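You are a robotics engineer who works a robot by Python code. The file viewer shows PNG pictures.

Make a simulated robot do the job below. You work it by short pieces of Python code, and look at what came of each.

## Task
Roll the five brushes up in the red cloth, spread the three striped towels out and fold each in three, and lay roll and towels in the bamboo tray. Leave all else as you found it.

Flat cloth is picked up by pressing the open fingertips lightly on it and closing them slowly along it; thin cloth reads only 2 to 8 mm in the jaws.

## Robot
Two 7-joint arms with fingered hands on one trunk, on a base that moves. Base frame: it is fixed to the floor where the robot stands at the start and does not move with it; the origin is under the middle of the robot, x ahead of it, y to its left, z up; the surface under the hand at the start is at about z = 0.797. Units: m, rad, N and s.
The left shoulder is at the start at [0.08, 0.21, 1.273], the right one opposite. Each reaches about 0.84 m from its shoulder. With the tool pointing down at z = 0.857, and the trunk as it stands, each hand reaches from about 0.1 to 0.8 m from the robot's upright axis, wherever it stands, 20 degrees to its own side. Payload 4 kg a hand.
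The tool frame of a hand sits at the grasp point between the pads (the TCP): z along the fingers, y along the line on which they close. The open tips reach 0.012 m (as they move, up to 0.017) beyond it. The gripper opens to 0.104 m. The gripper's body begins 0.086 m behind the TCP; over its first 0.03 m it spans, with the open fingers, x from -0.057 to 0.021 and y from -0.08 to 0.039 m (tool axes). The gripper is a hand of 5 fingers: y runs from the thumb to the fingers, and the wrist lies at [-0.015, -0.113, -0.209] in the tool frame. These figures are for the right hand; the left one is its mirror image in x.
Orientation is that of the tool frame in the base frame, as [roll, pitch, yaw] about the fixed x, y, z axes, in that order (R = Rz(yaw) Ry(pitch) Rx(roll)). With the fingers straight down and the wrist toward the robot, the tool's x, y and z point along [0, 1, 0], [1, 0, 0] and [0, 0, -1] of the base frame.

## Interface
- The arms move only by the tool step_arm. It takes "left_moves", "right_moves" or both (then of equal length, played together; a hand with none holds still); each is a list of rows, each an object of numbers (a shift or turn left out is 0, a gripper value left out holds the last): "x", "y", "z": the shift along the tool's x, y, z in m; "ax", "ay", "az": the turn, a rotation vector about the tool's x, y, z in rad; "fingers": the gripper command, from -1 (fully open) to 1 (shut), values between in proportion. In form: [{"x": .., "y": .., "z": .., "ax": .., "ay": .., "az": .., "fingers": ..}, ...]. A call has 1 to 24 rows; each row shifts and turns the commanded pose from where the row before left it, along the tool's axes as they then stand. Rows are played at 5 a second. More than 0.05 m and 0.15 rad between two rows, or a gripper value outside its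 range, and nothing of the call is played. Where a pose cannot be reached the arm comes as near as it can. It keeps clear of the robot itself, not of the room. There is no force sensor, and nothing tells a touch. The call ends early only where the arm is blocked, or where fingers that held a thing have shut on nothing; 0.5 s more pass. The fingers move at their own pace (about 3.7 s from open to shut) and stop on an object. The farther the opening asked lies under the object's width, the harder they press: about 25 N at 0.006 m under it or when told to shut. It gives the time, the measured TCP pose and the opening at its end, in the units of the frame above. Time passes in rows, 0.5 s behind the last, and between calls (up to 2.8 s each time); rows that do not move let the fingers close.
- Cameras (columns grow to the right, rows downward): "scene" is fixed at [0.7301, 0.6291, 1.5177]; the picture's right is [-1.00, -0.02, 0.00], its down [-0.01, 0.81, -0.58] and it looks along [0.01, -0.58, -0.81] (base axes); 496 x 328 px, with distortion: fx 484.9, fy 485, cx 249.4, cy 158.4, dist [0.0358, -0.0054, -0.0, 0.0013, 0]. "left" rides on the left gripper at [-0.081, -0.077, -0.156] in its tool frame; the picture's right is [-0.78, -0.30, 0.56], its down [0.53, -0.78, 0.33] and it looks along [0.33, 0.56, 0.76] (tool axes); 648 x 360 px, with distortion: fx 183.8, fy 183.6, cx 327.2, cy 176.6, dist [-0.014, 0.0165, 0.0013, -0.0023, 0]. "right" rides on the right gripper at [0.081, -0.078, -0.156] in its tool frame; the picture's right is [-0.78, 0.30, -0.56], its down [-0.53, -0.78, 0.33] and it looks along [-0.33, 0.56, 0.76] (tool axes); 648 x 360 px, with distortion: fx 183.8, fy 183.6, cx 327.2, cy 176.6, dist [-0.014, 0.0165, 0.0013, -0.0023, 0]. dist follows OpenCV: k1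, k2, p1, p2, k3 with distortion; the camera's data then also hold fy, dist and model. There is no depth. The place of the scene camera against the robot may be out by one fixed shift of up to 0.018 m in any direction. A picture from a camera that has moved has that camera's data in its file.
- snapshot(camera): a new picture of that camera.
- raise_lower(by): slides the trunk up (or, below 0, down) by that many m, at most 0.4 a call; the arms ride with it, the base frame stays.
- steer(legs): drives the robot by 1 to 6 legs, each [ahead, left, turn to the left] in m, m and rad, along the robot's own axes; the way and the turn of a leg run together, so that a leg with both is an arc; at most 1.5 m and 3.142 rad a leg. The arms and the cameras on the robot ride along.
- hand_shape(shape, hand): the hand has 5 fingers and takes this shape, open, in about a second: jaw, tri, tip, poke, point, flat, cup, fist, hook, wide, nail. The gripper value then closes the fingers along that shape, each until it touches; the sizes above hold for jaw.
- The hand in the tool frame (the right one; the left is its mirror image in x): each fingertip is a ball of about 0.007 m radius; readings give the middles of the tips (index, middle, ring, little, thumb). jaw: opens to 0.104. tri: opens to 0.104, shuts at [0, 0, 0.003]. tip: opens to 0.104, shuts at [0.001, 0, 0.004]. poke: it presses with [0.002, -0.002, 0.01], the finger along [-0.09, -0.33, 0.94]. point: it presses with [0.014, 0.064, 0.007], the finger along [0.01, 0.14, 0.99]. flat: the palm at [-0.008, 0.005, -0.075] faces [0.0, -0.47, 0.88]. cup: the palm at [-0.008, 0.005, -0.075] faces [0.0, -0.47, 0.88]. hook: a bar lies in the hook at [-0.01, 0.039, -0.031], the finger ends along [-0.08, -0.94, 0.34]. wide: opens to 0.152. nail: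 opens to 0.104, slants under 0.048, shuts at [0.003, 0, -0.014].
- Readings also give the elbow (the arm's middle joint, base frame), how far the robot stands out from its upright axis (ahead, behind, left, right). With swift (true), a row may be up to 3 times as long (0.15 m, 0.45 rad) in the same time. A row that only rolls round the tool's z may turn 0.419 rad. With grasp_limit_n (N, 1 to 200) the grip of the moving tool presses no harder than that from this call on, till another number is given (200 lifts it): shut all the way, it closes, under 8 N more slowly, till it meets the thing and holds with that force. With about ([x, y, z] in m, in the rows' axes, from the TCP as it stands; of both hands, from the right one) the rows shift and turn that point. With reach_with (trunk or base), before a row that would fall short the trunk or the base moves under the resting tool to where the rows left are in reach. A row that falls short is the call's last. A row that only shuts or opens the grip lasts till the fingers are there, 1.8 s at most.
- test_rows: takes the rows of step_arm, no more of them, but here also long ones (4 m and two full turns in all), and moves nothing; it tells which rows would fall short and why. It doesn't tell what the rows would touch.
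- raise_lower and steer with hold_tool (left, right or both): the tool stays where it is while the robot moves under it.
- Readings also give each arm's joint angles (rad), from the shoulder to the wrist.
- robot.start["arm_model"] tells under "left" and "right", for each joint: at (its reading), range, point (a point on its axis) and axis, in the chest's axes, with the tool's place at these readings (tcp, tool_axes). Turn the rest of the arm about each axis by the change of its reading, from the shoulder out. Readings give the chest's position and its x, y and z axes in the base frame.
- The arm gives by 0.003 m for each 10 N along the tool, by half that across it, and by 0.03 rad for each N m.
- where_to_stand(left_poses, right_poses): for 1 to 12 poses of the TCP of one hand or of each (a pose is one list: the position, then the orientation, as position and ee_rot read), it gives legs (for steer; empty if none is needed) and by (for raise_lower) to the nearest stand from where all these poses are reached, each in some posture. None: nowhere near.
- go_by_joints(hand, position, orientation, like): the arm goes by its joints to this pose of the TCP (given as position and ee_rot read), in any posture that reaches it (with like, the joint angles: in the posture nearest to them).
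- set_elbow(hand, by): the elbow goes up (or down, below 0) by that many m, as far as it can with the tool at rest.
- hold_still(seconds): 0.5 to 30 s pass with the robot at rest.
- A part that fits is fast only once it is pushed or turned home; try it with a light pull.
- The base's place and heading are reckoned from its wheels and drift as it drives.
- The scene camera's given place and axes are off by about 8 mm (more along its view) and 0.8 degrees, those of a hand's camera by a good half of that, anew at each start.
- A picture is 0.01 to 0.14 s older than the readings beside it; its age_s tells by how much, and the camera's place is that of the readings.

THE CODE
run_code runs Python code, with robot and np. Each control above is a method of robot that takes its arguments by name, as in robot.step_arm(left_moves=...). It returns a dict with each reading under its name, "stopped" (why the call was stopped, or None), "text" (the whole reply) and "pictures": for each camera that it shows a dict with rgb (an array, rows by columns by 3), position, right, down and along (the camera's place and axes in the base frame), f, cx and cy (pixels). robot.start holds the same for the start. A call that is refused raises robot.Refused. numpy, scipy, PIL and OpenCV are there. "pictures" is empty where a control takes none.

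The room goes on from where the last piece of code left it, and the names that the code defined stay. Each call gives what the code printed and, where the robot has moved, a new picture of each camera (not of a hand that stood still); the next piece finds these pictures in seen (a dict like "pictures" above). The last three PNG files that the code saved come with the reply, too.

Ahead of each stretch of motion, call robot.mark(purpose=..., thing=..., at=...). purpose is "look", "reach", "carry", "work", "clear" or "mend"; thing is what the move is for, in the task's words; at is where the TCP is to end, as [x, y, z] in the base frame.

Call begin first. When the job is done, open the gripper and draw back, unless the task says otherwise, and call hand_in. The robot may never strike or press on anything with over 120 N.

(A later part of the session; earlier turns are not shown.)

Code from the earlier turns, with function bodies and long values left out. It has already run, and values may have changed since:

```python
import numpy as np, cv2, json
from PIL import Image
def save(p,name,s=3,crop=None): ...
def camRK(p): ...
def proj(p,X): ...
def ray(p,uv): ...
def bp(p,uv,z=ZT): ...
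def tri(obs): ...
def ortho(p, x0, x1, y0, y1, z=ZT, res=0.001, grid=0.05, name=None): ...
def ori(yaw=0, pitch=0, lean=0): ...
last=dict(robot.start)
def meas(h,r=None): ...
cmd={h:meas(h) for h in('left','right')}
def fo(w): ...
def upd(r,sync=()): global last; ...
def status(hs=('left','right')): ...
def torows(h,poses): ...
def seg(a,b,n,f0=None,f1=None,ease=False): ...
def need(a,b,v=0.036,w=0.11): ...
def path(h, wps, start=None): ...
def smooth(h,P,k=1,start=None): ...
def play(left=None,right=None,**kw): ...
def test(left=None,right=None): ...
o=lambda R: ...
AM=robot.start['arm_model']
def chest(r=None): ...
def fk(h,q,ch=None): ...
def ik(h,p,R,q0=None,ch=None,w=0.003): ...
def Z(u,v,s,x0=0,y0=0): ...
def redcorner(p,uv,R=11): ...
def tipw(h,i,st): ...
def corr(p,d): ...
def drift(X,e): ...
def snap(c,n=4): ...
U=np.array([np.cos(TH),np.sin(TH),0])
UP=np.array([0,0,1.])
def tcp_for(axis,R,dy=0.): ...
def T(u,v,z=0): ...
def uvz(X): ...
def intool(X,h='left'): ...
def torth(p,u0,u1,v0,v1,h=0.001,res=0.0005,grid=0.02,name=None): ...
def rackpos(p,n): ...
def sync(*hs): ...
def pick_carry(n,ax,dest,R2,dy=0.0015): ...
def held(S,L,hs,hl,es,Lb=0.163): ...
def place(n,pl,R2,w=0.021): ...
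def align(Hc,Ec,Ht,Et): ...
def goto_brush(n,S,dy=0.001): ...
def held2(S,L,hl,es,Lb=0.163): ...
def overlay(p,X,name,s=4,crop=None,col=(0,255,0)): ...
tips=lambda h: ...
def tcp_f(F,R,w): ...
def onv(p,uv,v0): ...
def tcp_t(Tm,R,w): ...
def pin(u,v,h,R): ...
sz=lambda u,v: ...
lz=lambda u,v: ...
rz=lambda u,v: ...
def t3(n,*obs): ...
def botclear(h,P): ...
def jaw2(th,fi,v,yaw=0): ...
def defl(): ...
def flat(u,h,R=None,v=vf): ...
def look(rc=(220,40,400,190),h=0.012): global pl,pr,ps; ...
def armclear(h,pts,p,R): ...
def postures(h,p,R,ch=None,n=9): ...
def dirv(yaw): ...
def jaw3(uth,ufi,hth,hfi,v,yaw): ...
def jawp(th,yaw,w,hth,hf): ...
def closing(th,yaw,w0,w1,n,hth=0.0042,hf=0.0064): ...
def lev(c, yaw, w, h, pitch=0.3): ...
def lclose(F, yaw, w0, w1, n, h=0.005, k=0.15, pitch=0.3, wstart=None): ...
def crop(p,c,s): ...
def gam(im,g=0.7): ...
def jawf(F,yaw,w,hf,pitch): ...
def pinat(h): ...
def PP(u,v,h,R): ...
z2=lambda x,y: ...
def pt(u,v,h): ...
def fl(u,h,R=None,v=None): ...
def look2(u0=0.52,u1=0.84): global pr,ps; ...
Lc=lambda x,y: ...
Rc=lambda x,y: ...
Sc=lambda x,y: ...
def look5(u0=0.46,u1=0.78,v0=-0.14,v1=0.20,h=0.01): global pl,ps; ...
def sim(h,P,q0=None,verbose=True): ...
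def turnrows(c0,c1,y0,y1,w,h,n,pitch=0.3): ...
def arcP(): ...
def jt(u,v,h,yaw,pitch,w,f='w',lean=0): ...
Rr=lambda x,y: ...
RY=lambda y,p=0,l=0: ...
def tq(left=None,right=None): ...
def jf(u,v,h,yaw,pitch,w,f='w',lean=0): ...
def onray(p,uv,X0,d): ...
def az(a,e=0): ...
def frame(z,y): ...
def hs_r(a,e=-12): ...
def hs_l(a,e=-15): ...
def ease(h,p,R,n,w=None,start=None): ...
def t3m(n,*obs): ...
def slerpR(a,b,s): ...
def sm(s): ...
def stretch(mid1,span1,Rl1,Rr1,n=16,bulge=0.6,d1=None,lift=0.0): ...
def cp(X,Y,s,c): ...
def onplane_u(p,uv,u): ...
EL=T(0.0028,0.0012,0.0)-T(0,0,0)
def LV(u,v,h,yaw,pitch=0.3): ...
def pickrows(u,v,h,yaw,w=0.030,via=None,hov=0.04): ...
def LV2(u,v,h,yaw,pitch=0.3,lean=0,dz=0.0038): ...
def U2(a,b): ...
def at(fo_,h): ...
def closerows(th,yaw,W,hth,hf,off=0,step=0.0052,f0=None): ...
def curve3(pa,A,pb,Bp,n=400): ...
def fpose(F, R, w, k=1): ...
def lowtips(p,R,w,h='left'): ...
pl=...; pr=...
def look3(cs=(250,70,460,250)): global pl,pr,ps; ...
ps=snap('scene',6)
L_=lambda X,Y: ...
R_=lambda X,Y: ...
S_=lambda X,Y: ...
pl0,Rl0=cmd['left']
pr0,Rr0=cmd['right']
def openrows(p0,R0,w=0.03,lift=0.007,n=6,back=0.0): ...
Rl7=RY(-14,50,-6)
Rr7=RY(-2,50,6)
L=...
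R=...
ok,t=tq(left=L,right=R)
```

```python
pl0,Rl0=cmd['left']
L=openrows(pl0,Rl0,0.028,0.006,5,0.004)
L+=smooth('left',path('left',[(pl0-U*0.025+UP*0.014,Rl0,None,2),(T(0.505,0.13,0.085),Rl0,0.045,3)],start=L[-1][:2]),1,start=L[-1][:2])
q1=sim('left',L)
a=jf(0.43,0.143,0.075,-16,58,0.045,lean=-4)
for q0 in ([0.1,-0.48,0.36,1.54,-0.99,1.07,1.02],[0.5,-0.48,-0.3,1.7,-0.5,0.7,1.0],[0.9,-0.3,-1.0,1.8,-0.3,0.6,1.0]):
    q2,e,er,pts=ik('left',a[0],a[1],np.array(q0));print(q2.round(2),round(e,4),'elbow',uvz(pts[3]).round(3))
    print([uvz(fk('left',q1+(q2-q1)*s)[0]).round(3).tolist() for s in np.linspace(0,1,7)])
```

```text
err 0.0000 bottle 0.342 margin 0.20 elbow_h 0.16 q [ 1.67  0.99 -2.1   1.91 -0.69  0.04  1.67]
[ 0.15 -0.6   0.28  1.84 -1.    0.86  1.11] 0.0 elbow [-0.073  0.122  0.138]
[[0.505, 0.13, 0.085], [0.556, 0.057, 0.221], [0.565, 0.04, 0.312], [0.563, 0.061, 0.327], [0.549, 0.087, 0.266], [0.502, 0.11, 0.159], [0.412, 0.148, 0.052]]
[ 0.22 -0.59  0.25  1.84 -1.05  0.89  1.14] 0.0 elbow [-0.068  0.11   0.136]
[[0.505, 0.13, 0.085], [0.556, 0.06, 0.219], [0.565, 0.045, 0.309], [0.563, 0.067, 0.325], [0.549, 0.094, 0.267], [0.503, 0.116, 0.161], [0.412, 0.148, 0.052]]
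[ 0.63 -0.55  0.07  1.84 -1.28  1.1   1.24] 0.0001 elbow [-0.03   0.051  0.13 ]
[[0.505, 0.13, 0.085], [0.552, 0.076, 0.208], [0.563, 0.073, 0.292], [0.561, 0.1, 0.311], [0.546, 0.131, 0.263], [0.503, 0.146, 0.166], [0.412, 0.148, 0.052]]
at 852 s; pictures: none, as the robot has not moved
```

```python
Rr7=RY(-2,50,6)
import itertools
good=[]
for (my,mp,ml,mv),(ly,ll,lp) in itertools.product([(0,40,5,0.13),(10,40,10,0.13),(5,50,10,0.12),(-20,55,-12,0.13),(-35,45,-5,0.14),(0,55,0,0.13)],[(0,0,58),(-12,0,58),(-35,0,58),(-45,0,58)]):
    a=jf(0.426,0.143,0.007,ly,lp,0.03,lean=ll)
    P=[L[0],L[6]]+path('left',[(T(0.51,mv,0.07),RY(my,mp,ml),None,6),(a[0]+UP*0.04,a[1],None,6),(a[0],a[1],None,2)],start=L[6][:2])
    t=robot.test_rows(left_moves=torows('left',P))['text']
    print((my,mp,ml,mv),(ly,ll,lp),t.split('\n')[0][:130])
```

```text
(0, 40, 5, 0.13) (0, 0, 58) left hand would fall short: row 11, 12, 13, 14, 15, 16 (row 11: joint 3 at its end (1 is at the shoulder); short by 0.013 m and 0.
(0, 40, 5, 0.13) (-12, 0, 58) left hand would fall short: row 11, 12, 13, 14, 15, 16 (row 11: joint 3 at its end (1 is at the shoulder); short by 0.013 m and 0.
(0, 40, 5, 0.13) (-35, 0, 58) every row is in reach
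(0, 40, 5, 0.13) (-45, 0, 58) every row is in reach
(10, 40, 10, 0.13) (0, 0, 58) left hand would fall short: row 11, 12, 13, 14, 15, 16 (row 11: joint 3 at its end (1 is at the shoulder); short by 0.006 m and 0.
(10, 40, 10, 0.13) (-12, 0, 58) left hand would fall short: row 11, 12, 13, 14, 15, 16 (row 11: joint 3 at its end (1 is at the shoulder); short by 0.011 m and 0.
(10, 40, 10, 0.13) (-35, 0, 58) left hand would fall short: row 11, 12, 13, 14, 15, 16 (row 11: joint 3 at its end (1 is at the shoulder); short by 0.01 m and 0.0
(10, 40, 10, 0.13) (-45, 0, 58) every row is in reach
(5, 50, 10, 0.12) (0, 0, 58) left hand would fall short: row 11, 12, 13, 14, 15, 16 (row 11: joint 3 at its end (1 is at the shoulder); short by 0.016 m and 0.
(5, 50, 10, 0.12) (-12, 0, 58) left hand would fall short: row 11, 12, 13, 14, 15, 16 (row 11: joint 3 at its end (1 is at the shoulder); short by 0.018 m and 0.
(5, 50, 10, 0.12) (-35, 0, 58) left hand would fall short: row 10, 11, 12, 13, 14, 15, 16 (row 10: joint 3 at its end (1 is at the shoulder); short by 0.004 m an
(5, 50, 10, 0.12) (-45, 0, 58) left hand would fall short: row 11, 13, 14, 15, 16 (row 11: joint 3 at its end (1 is at the shoulder); short by 0.018 m and 0.175 
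(-20, 55, -12, 0.13) (0, 0, 58) left hand would fall short: row 11, 12, 13, 14, 15, 16 (row 11: joint 1, 3 at its end (1 is at the shoulder); short by 0.005 m and
(-20, 55, -12, 0.13) (-12, 0, 58) left hand would fall short: row 12, 13, 14, 15, 16 (row 12: joint 1, 3 at its end (1 is at the shoulder); short by 0.012 m and 0.0
(-20, 55, -12, 0.13) (-35, 0, 58) every row is in reach
(-20, 55, -12, 0.13) (-45, 0, 58) every row is in reach
(-35, 45, -5, 0.14) (0, 0, 58) left hand would fall short: row 12, 13, 14, 15, 16 (row 12: joint 1, 3 at its end (1 is at the shoulder); short by 0.013 m and 0.0
(-35, 45, -5, 0.14) (-12, 0, 58) left hand would fall short: row 12, 13, 14, 15, 16 (row 12: joint 1, 3 at its end (1 is at the shoulder); short by 0.003 m and 0.0
(-35, 45, -5, 0.14) (-35, 0, 58) every row is in reach
(-35, 45, -5, 0.14) (-45, 0, 58) every row is in reach
(0, 55, 0, 0.13) (0, 0, 58) left hand would fall short: row 10, 11, 12, 13, 14, 15, 16 (row 10: joint 3 at its end (1 is at the shoulder); short by 0.011 m an
(0, 55, 0, 0.13) (-12, 0, 58) left hand would fall short: row 10, 11, 12, 13, 14, 15, 16 (row 10: joint 3 at its end (1 is at the shoulder); short by 0.011 m an
(0, 55, 0, 0.13) (-35, 0, 58) every row is in reach
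(0, 55, 0, 0.13) (-45, 0, 58) every row is in reach
at 857 s; pictures: scene
```

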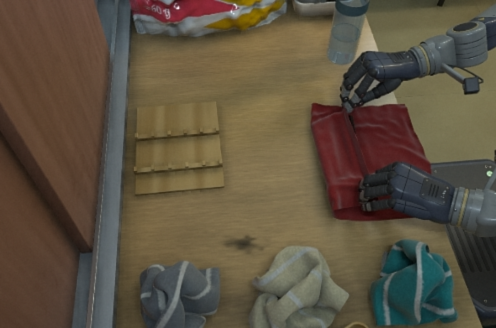

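```python
pl0,Rl0=cmd['left'];pr0,Rr0=cmd['right']
L=openrows(pl0,Rl0,0.028,0.006,5,0.004);R=openrows(pr0-UP*0.003,Rr0,0.030,0.006,5,0.004)
def JT(u,v,h,yaw,pitch,w,lean=0,left=False):
    p,R_,f=jt(u,v,h,yaw,pitch,w,lean=lean);return (p-EL if left else p,R_)
L+=path('left',[(pl0-U*0.025+UP*0.016,Rl0,None,2),(*JT(0.478,0.138,0.018,-28,38,0.028,-6,True),None,3),(*JT(0.474,0.140,0.0060,-30,38,0.028,-5,True),None,2),(*JT(0.474,0.140,0.0058,-30,38,0.028,-5,True),None,1),(*JT(0.444,0.140,0.0058,-30,38,0.028,-5,True),None,6),(*JT(0.442,0.140,0.018,-30,38,0.028,-5,True),None,2)],start=L[-1][:2])
R+=path('right',[(pr0-U*0.025+UP*0.012,Rr0,None,2),(*JT(0.472,-0.058,0.018,-2,38,0.03,6),None,3),(*JT(0.466,-0.058,0.0075,-2,38,0.03,5),None,2),(*JT(0.466,-0.058,0.0073,-2,38,0.03,5),None,1),(*JT(0.444,-0.058,0.0073,-2,38,0.03,5),None,6),(*JT(0.442,-0.058,0.018,-2,38,0.03,5),None,2)],start=R[-1][:2])
ok,t=tq(left=L,right=R);print(ok,t);sim('right',R)
if ok:
    robot.mark(purpose='work',thing='red cloth',at=list(map(float,L[-1][0])))
    r=play(left=L,right=R)
    status(['left','right'])
    look3((290,70,496,250))
    Image.fromarray(gam(torth(ps,0.36,0.72,-0.14,0.24,h=0.002,res=0.0004),0.6)).save('a.png');save(gam(pl['rgb'],0.6),'b.png',2);save(gam(pr['rgb'],0.6),'c.png',2)
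```

```text
True every row is in reach
err 0.0000 bottle 0.098 margin 0.73 elbow_h 0.08 q [-1.06 -0.19  0.1   1.84 -1.18 -0.98  1.36]
left p [0.4378 0.1835 0.8309] err mm [3.  1.7 0.1] rot [-0.2  0.1 -0.6] open 0.0303 elbow [-0.022, 0.395, 1.009] q [1.855, 0.96, -2.278, 1.883, -0.426, 0.188, 1.169]
right p [ 0.4609 -0.0069  0.8302] err mm [-0.9 -0.3 -1.2] rot [ 0.   0.1 -0.2] open 0.0315 elbow [0.111, -0.3231, 0.88] q [-1.108, -0.202, 0.134, 1.85, -1.178, -0.99, 1.368]
t 864.7 stopped None chest [0.0374, -0.0491, 1.1702]
at 865 s; pictures: scene, right, left, a.png, b.png, c.png
```

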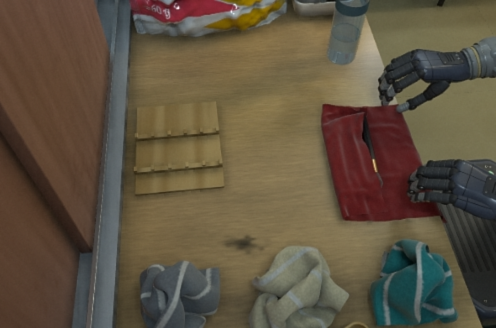

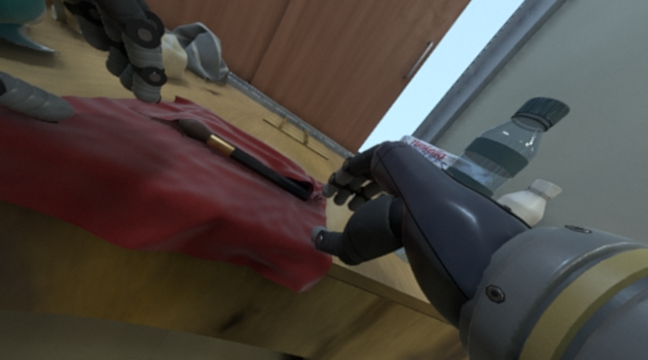

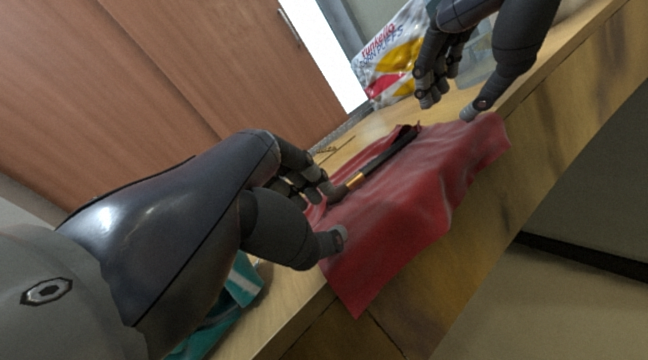

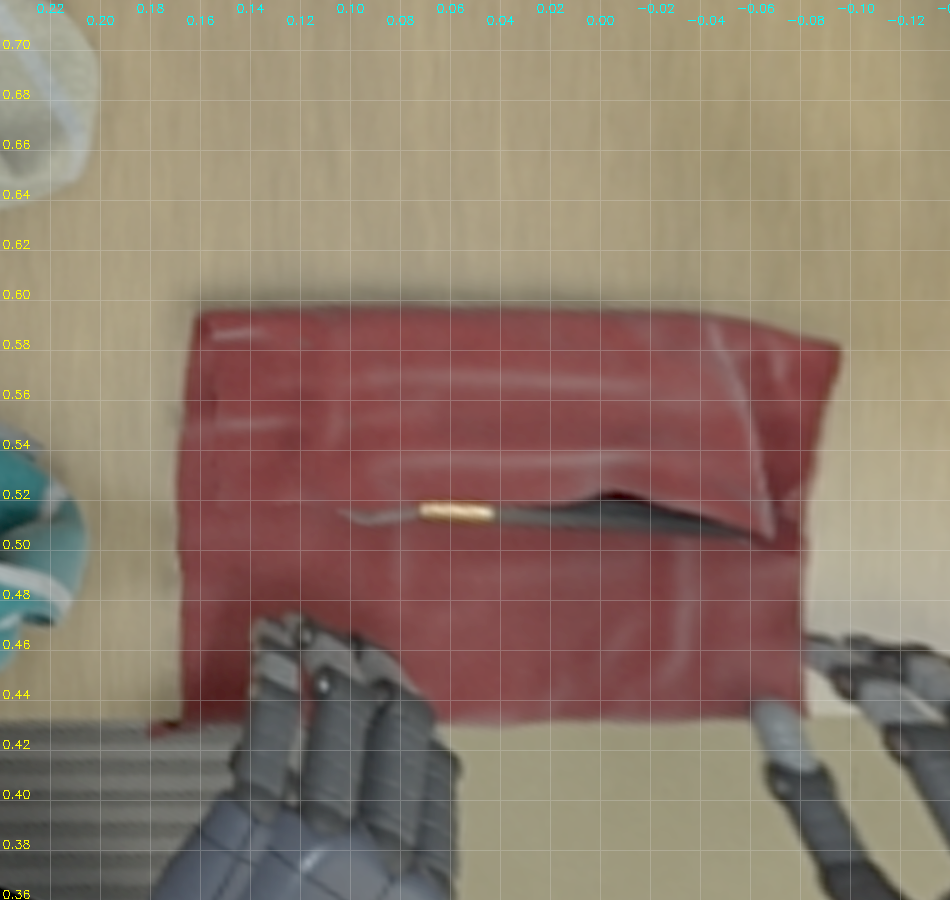

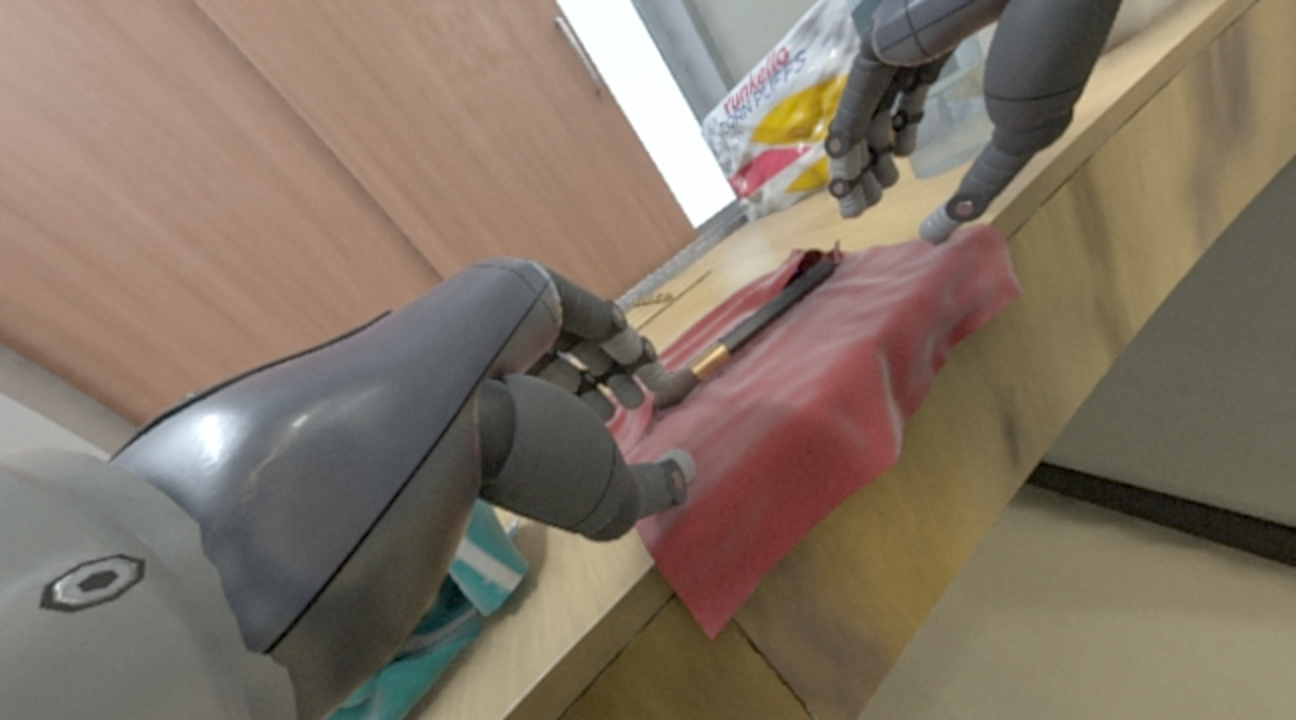

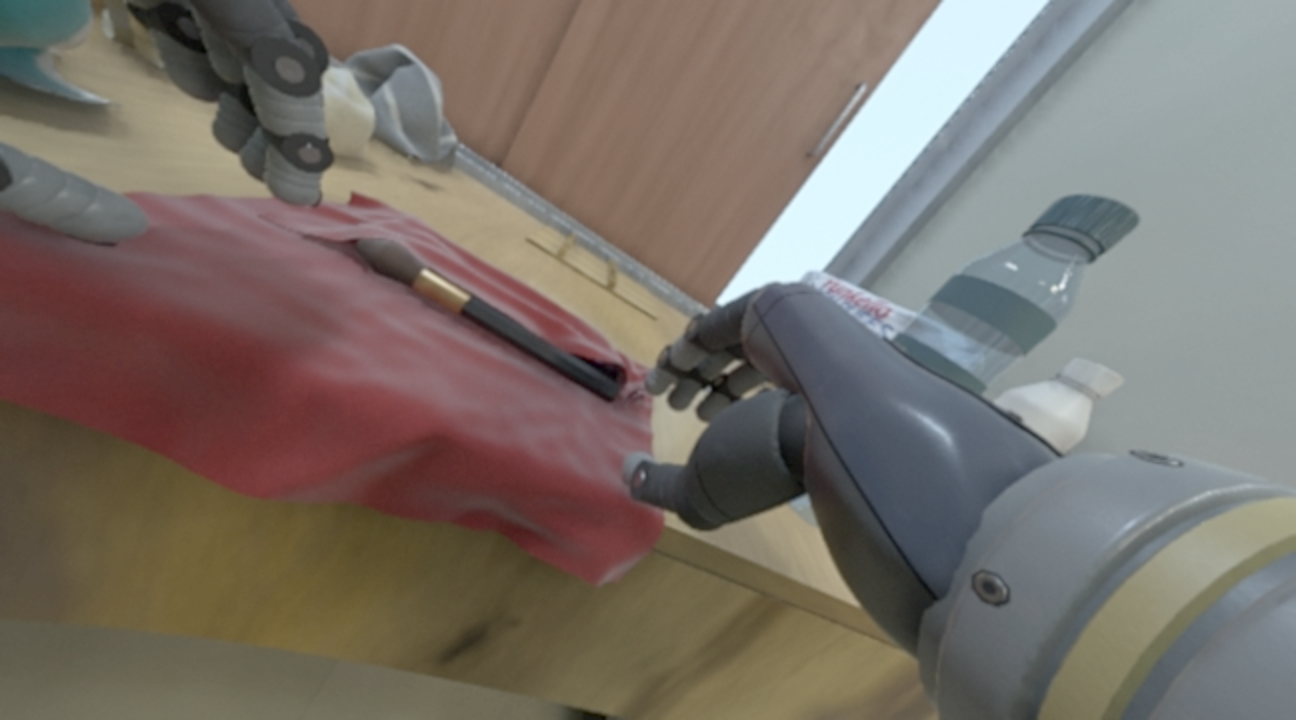

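```python
L_=lambda X,Y:(pl,cp(X,Y,2,(0,0)));R_=lambda X,Y:(pr,cp(X,Y,2,(0,0)))
save(gam(ps['rgb'],0.6),'a.png',8,(310,90,460,235))
t3m('NR',L_(1021,291),R_(597,585));t3m('mid',L_(897,457),R_(262,498))
t3m('black tail',L_(826,266),R_(613,390));t3m('black j',L_(724,349),R_(463,304))
q=np.ravel(proj(ps,T(0.427,0.181,0.002)[None]));print(q)
t3m('NL',L_(712,637),(ps,q))
```

```text
NR [ 0.422 -0.071 -0.039] [1.1 1.1]
mid [ 0.411  0.061 -0.038] [1.1 1.1]
black tail [ 0.515 -0.047  0.01 ] [0.2 0.2]
black j [0.519 0.057 0.011] [0.8 0.8]
[445.2771 222.0267]
NL [ 0.412  0.169 -0.026] [1.6 1.6]
at 865 s; pictures: a.png
```

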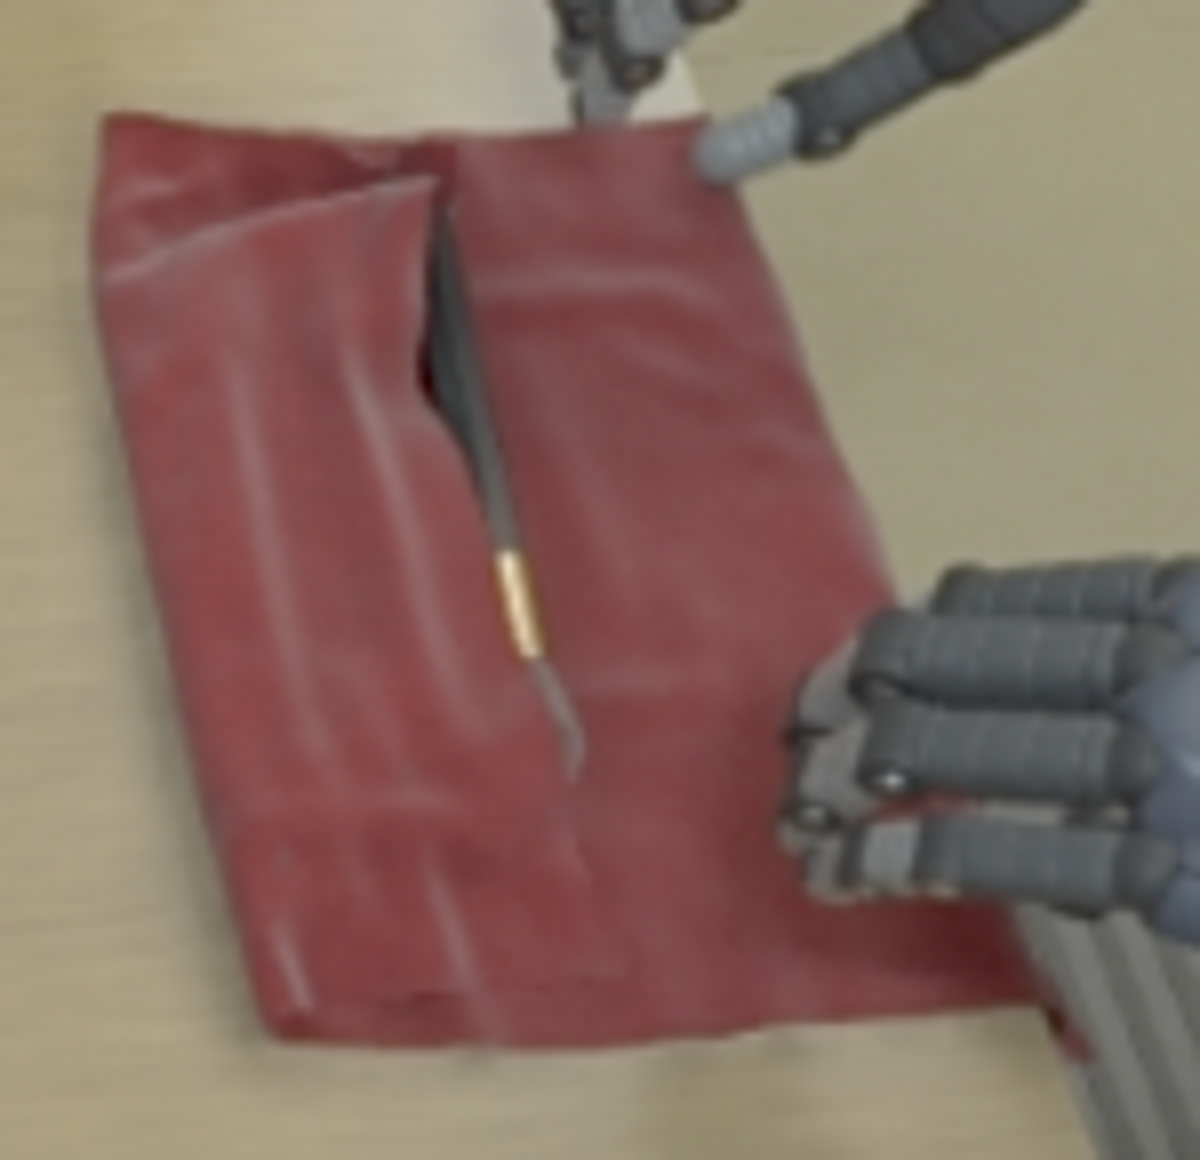

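```python
pl=snap('left',4);pr=snap('right',4)
save(gam(pl['rgb'],0.6),'b.png',6,(300,100,530,330));save(gam(pr['rgb'],0.6),'c.png',5,(80,190,350,310))
Er=[cp(x,y,2,(0,0)) for x,y in [(597,585),(570,570),(535,552),(497,531),(440,522),(385,512),(340,503),(262,498),(200,473),(100,433),(0,402)]]
El=[cp(x,y,2,(0,0)) for x,y in [(1021,291),(990,318),(955,345),(945,362),(925,395),(903,425),(897,457),(850,497),(800,540),(760,580),(712,637)]]
print(curve3(pr,Er,pl,El))
```

```text
[[ 2.539 -1.544 -2.73   0.   ]
 [ 0.413 -0.051 -0.027  0.   ]
 [ 0.418 -0.034 -0.03   0.   ]
 [ 0.42  -0.015 -0.029  0.   ]
 [ 0.461  0.005 -0.086  0.   ]
 [ 0.374  0.021  0.018  0.   ]
 [ 0.453  0.051 -0.086  0.   ]
 [ 0.41   0.061 -0.038  0.002]
 [ 0.398  0.072 -0.02   0.   ]
 [ 0.355  0.057  0.041  0.   ]
 [ 0.369  0.08   0.024  0.   ]]
at 865 s; pictures: b.png, c.png
```

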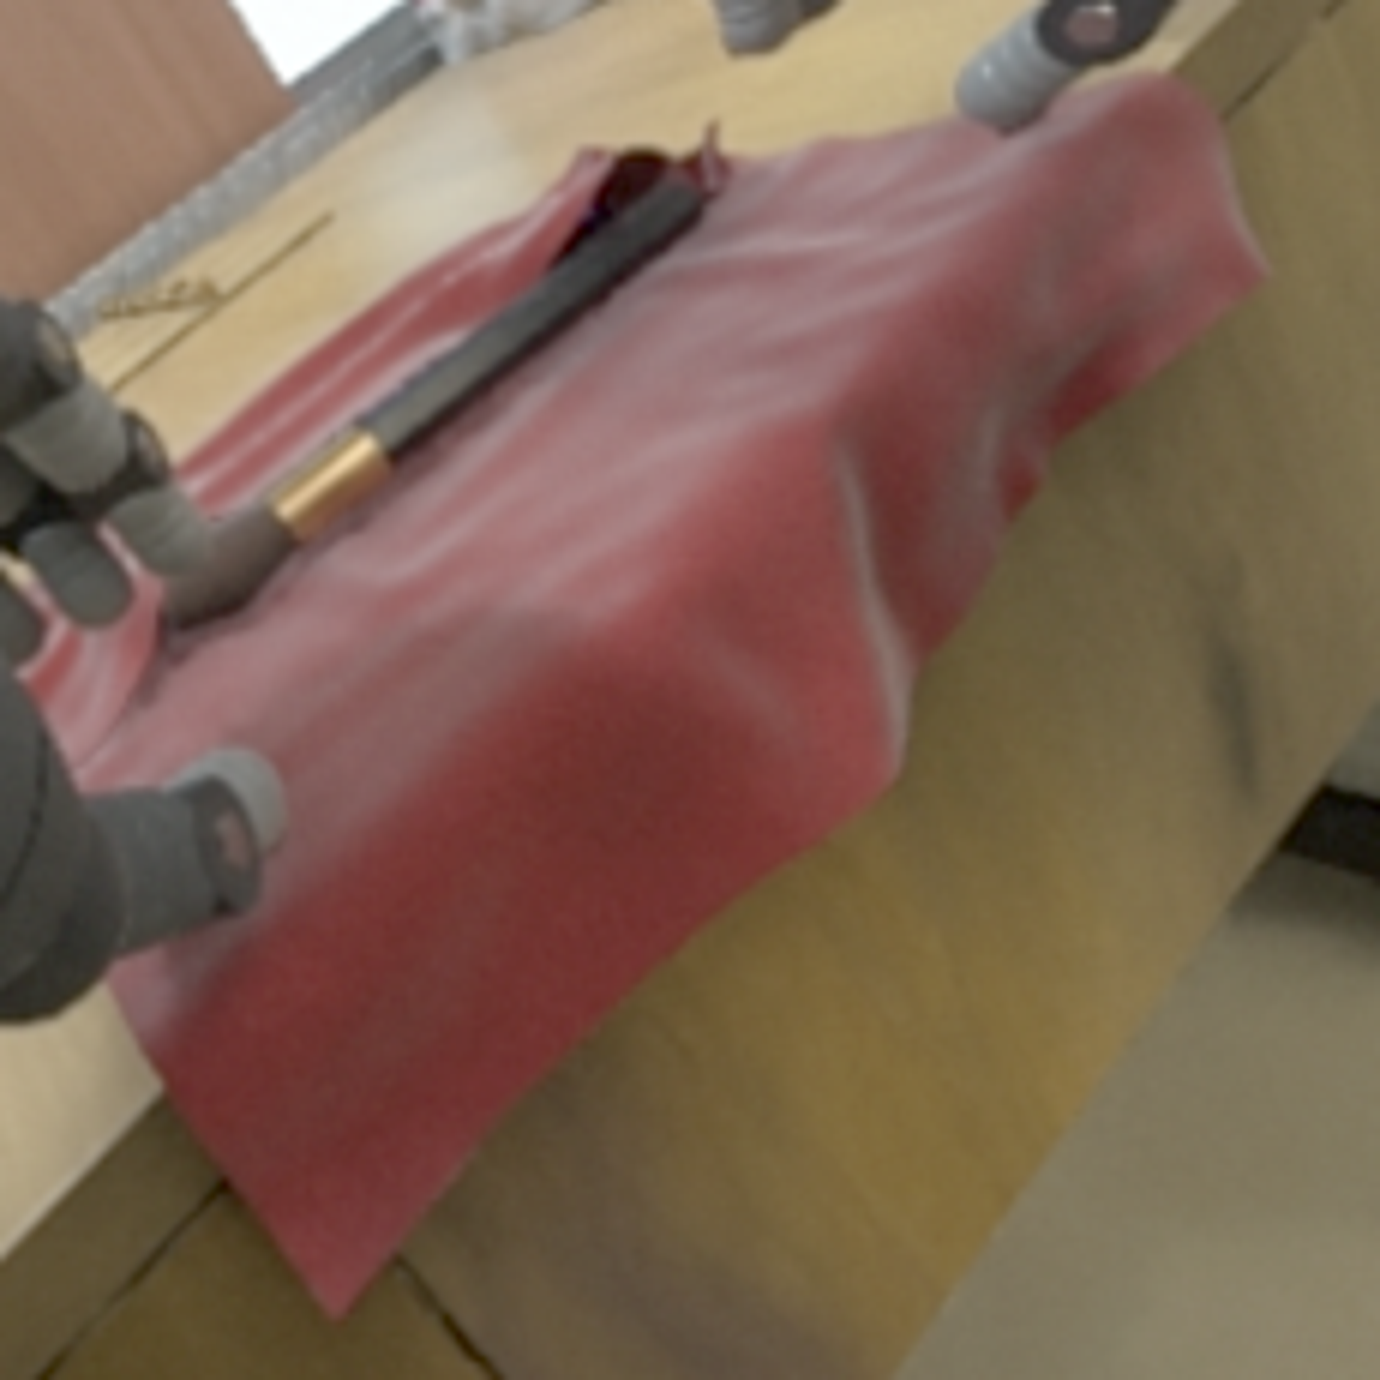

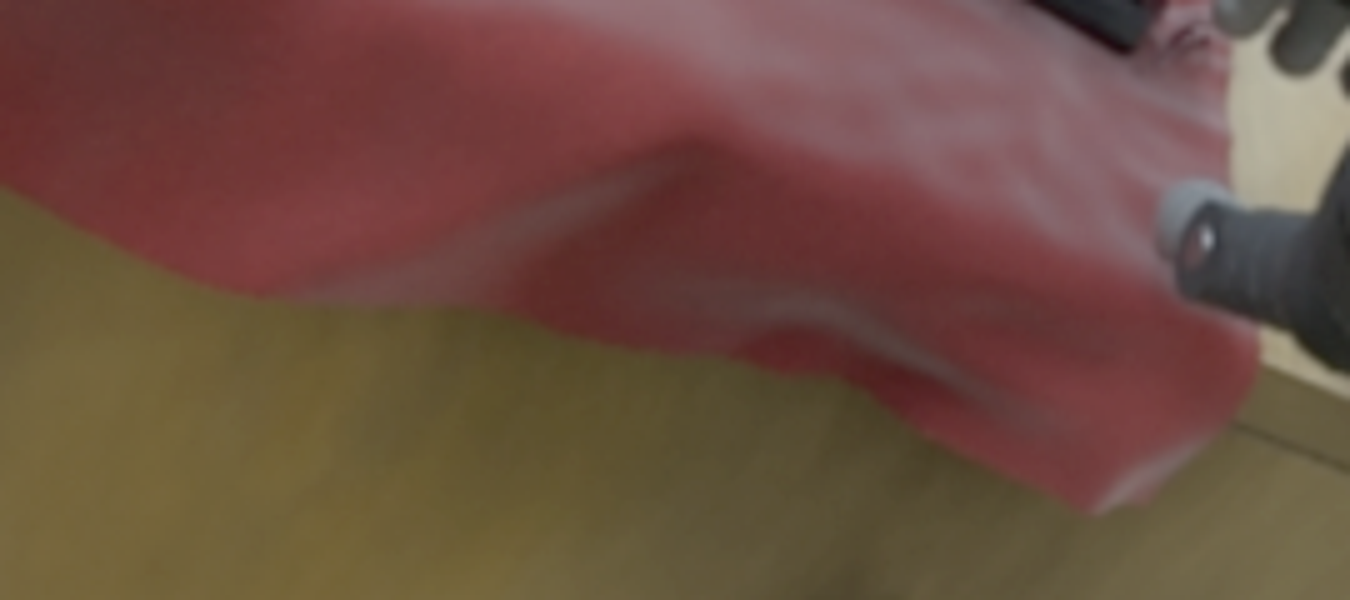

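```python
def scoop(h,v,yaw,pitch,lean=0,depth=0.05,back=0.014,ua=0.4225):
    lf=h=='left';W=(depth+0.012)/np.sin(np.radians(pitch))-0.0146
    dh=0 if lf else 0.001
    J=lambda u,hh,w,pt=pitch:JT(u,v,hh+dh,yaw,pt,w,lean,lf)
    P=path(h,[(*J(0.405,0.012,0.04,(pitch+38)/2),W,3),(*J(0.385,-0.015,W),W,3),(*J(0.392,-depth,W),W,3),(*J(ua,-depth,W),W,3)])
    P=smooth(h,P,1);w=W
    while w>0.0135:
        w=max(w-0.0052,0.013);hh=0.012-(w+0.0146)*np.sin(np.radians(pitch));P.append((*J(ua,hh,w),fo(w)))
    P+=[(*J(ua-back*0.5,-0.009,0.013),None),(*J(ua-back,-0.007,0.013),None),(*J(ua-back,-0.004,0.008),1.0),(*J(ua-back,-0.001,0.003),1.0),(*J(ua-back,0.0,0.0),1.0),(*J(ua-back,0.0,0.0),1.0)]
    return P
for ly,lp,ll in ((-35,60,0),(-40,60,0),(-45,60,0),(-45,55,0),(-50,60,0),(-45,60,-8)):
    L=scoop('left',0.145,ly,lp,ll,0.042,0.010);R=scoop('right',-0.056,-2,62,0,0.05,0.015)
    print((ly,lp,ll),len(L),len(R),tq(left=L,right=R))
```

```text
(-35, 60, 0) 25 27 (False, 'left hand would fall short: row 5 (row 5: joint 1, 3 at its end (1 is at the shoulder); short by 0.02 m and 0.122 rad; another posture of the arm reaches the last pose; with reach_with the robot looks for a place from wh')
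(-40, 60, 0) 25 27 (False, 'left hand would fall short: row 5 (row 5: joint 1, 3 at its end (1 is at the shoulder); short by 0.003 m and 0.017 rad; another posture of the arm reaches the last pose; with reach_with the robot looks for a place from w')
(-45, 60, 0) 25 27 (True, 'every row is in reach')
(-45, 55, 0) 26 27 (True, 'every row is in reach')
(-50, 60, 0) 25 27 (True, 'every row is in reach')
(-45, 60, -8) 25 27 (True, 'every row is in reach')
at 865 s; pictures: scene
```

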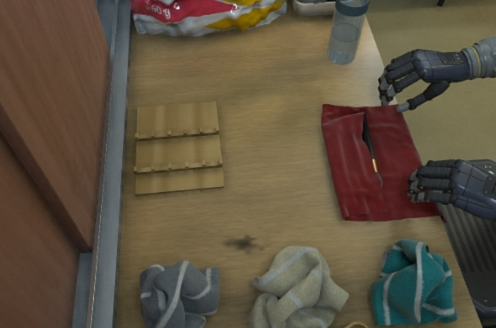

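```python
L=scoop('left',0.145,-46,60,0,0.042,0.010);R=scoop('right',-0.056,-2,62,0,0.05,0.015)
Lc,Rc=L[-6:],R[-6:];L,R=L[:-6],R[:-6]
ok,t=tq(left=L,right=R);print(ok,t);sim('right',R)
if ok:
    robot.mark(purpose='reach',thing='red cloth',at=list(map(float,L[-1][0])))
    r=play(left=L,right=R,grasp_limit_n=15)
    status(['left','right'])
    for h in('left','right'): print([uvz(x).round(4).tolist() for x in tips(h)])
    ps=snap('scene',3);pl=snap('left',2);pr=snap('right',2)
    save(gam(ps['rgb']),'a.png',6,(300,70,496,250));save(gam(pl['rgb'],0.6),'b.png',2);save(gam(pr['rgb'],0.6),'c.png',2)
```

```text
True every row is in reach
err 0.0000 bottle 0.176 margin 0.60 elbow_h 0.08 q [-1.24 -0.18  0.03  1.41 -1.83 -1.32  1.97]
left p [0.4066 0.1885 0.7998] err mm [2.4 1.  0.8] rot [-0.4  0.1 -0.3] open 0.0099 elbow [0.009, 0.402, 1.001] q [1.738, 0.92, -2.414, 1.405, 0.188, 1.002, 0.447]
right p [ 0.4293 -0.0078  0.7996] err mm [-0.9 -0.3 -0.1] rot [ 0.1 -0.1 -0.1] open 0.0078 elbow [0.123, -0.323, 0.88] q [-1.222, -0.187, 0.012, 1.417, -1.829, -1.325, 1.967]
t 870.2 stopped None chest [0.0369, -0.0491, 1.1707]
[[0.426, 0.1326, 0.0083], [0.4387, 0.1434, 0.0109], [0.4475, 0.1588, 0.0073], [0.4512, 0.1763, 0.0156], [0.4221, 0.1424, -0.0038]]
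[[0.4316, -0.0505, 0.0074], [0.4316, -0.068, 0.0073], [0.4266, -0.0846, 0.0068], [0.4171, -0.0985, 0.0144], [0.423, -0.0554, -0.0032]]
at 871 s; pictures: scene, right, left, a.png, b.png, c.png
```

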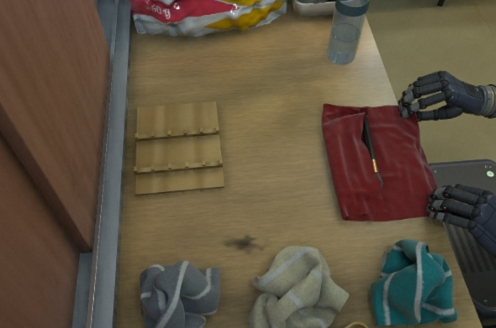

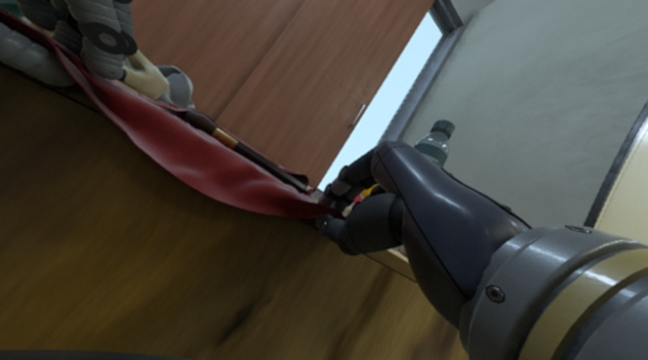

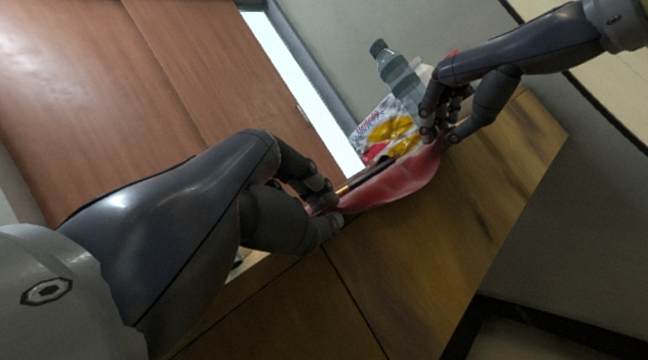

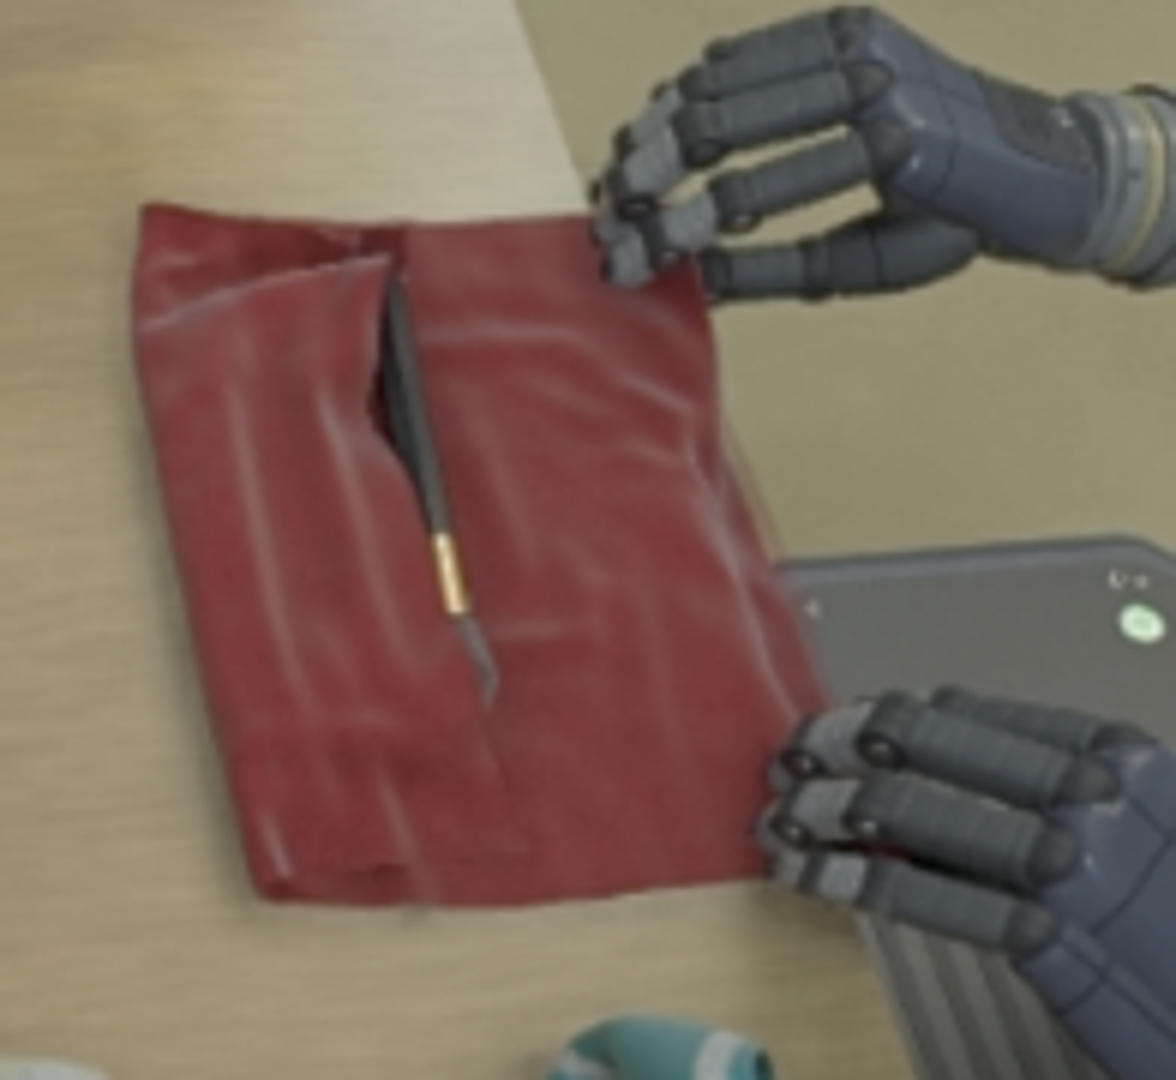

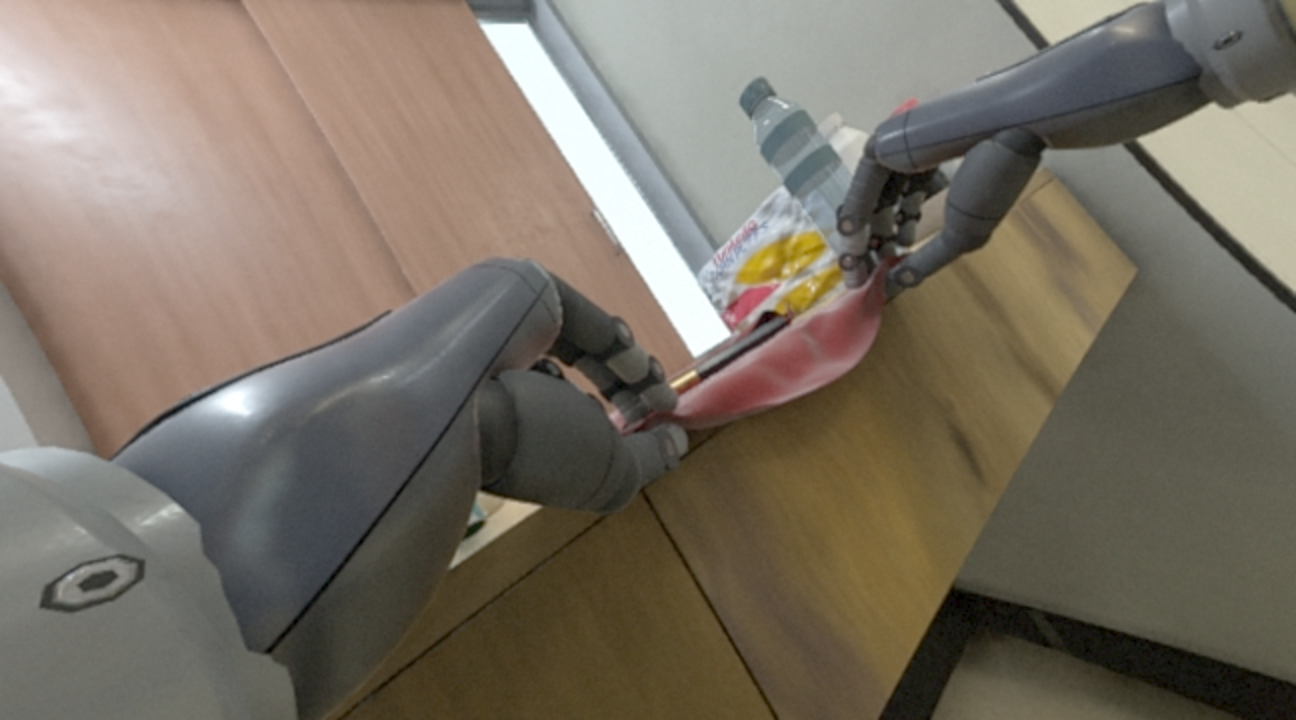

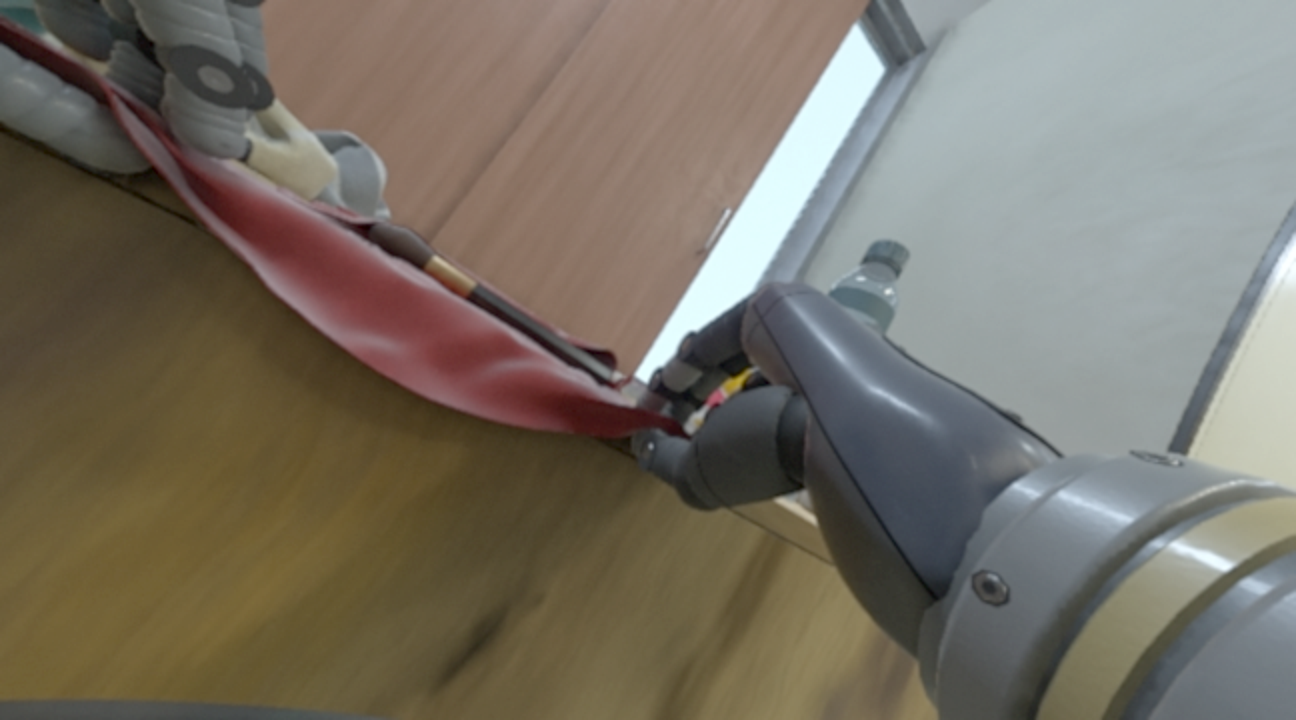

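```python
pl0,Rl0=cmd['left'];pr0,Rr0=cmd['right'];print(uvz(pl0),uvz(pr0))
L=[(pl0+UP*0.002-U*0.001,Rl0,1.0),(pl0+UP*0.004-U*0.002,Rl0,1.0),(pl0+UP*0.004-U*0.002,Rl0,1.0)]
R=[(pr0+UP*0.002-U*0.001,Rr0,1.0),(pr0+UP*0.004-U*0.002,Rr0,1.0),(pr0+UP*0.004-U*0.002,Rr0,1.0)]
Rl8=RY(-28,25,-8);Rr8=RY(-2,28,6)
arc=[(0.430,0.028,0.1,2),(0.452,0.066,0.4,3),(0.480,0.092,0.75,3),(0.502,0.108,1.0,5)]
L+=smooth('left',path('left',[(T(u,0.139,h)-EL,slerpR(Rl0,Rl8,s),None,n) for u,h,s,n in arc],start=L[-1][:2]),1,start=L[-1][:2])
R+=smooth('right',path('right',[(T(u,-0.056,h),slerpR(Rr0,Rr8,s),None,n) for u,h,s,n in arc],start=R[-1][:2]),1,start=R[-1][:2])
print([round(np.linalg.norm(a[0]+EL-b[0]),3) for a,b in zip(L,R)])
ok,t=tq(left=L,right=R);print(ok,t);sim('right',R)
if ok:
    robot.mark(purpose='work',thing='red cloth',at=list(map(float,L[-1][0])))
    r=play(left=L,right=R,grasp_limit_n=15)
    status(['left','right'])
    ps=snap('scene',3);pl=snap('left',2);pr=snap('right',2)
    save(gam(ps['rgb']),'a.png',6,(290,50,496,250));save(gam(pl['rgb'],0.6),'b.png',2);save(gam(pr['rgb'],0.6),'c.png',2)
```

```text
[0.4229 0.1405 0.002 ] [ 0.4266 -0.0561  0.0027]
[np.float64(0.198), np.float64(0.198), np.float64(0.198), np.float64(0.196), np.float64(0.195), np.float64(0.195), np.float64(0.195), np.float64(0.195), np.float64(0.195), np.float64(0.195), np.float64(0.195), np.float64(0.195), np.float64(0.195), np.float64(0.195), np.float64(0.195), np.float64(0.195)]
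True every row is in reach
err 0.0000 bottle 0.128 margin 0.59 elbow_h 0.07 q [-0.98  0.11  0.25  1.98 -0.69 -1.13  0.73]
left p [0.4836 0.1958 0.9058] err mm [3.2 2.4 0.8] rot [-0.4 -0.2 -0.2] open 0.0003 elbow [0.096, 0.468, 1.159] q [1.381, 1.501, -2.059, 1.979, 0.565, -0.079, 0.899]
right p [0.505  0.0011 0.9048] err mm [-0.1 -0.1 -0.2] rot [-0.1  0.3  0. ] open 0.0 elbow [0.14, -0.24, 0.87] q [-0.949, 0.091, 0.22, 1.991, -0.686, -1.133, 0.74]
t 874.5 stopped None chest [0.0385, -0.0487, 1.1707]
at 875 s; pictures: scene, right, left, a.png, b.png, c.png
```

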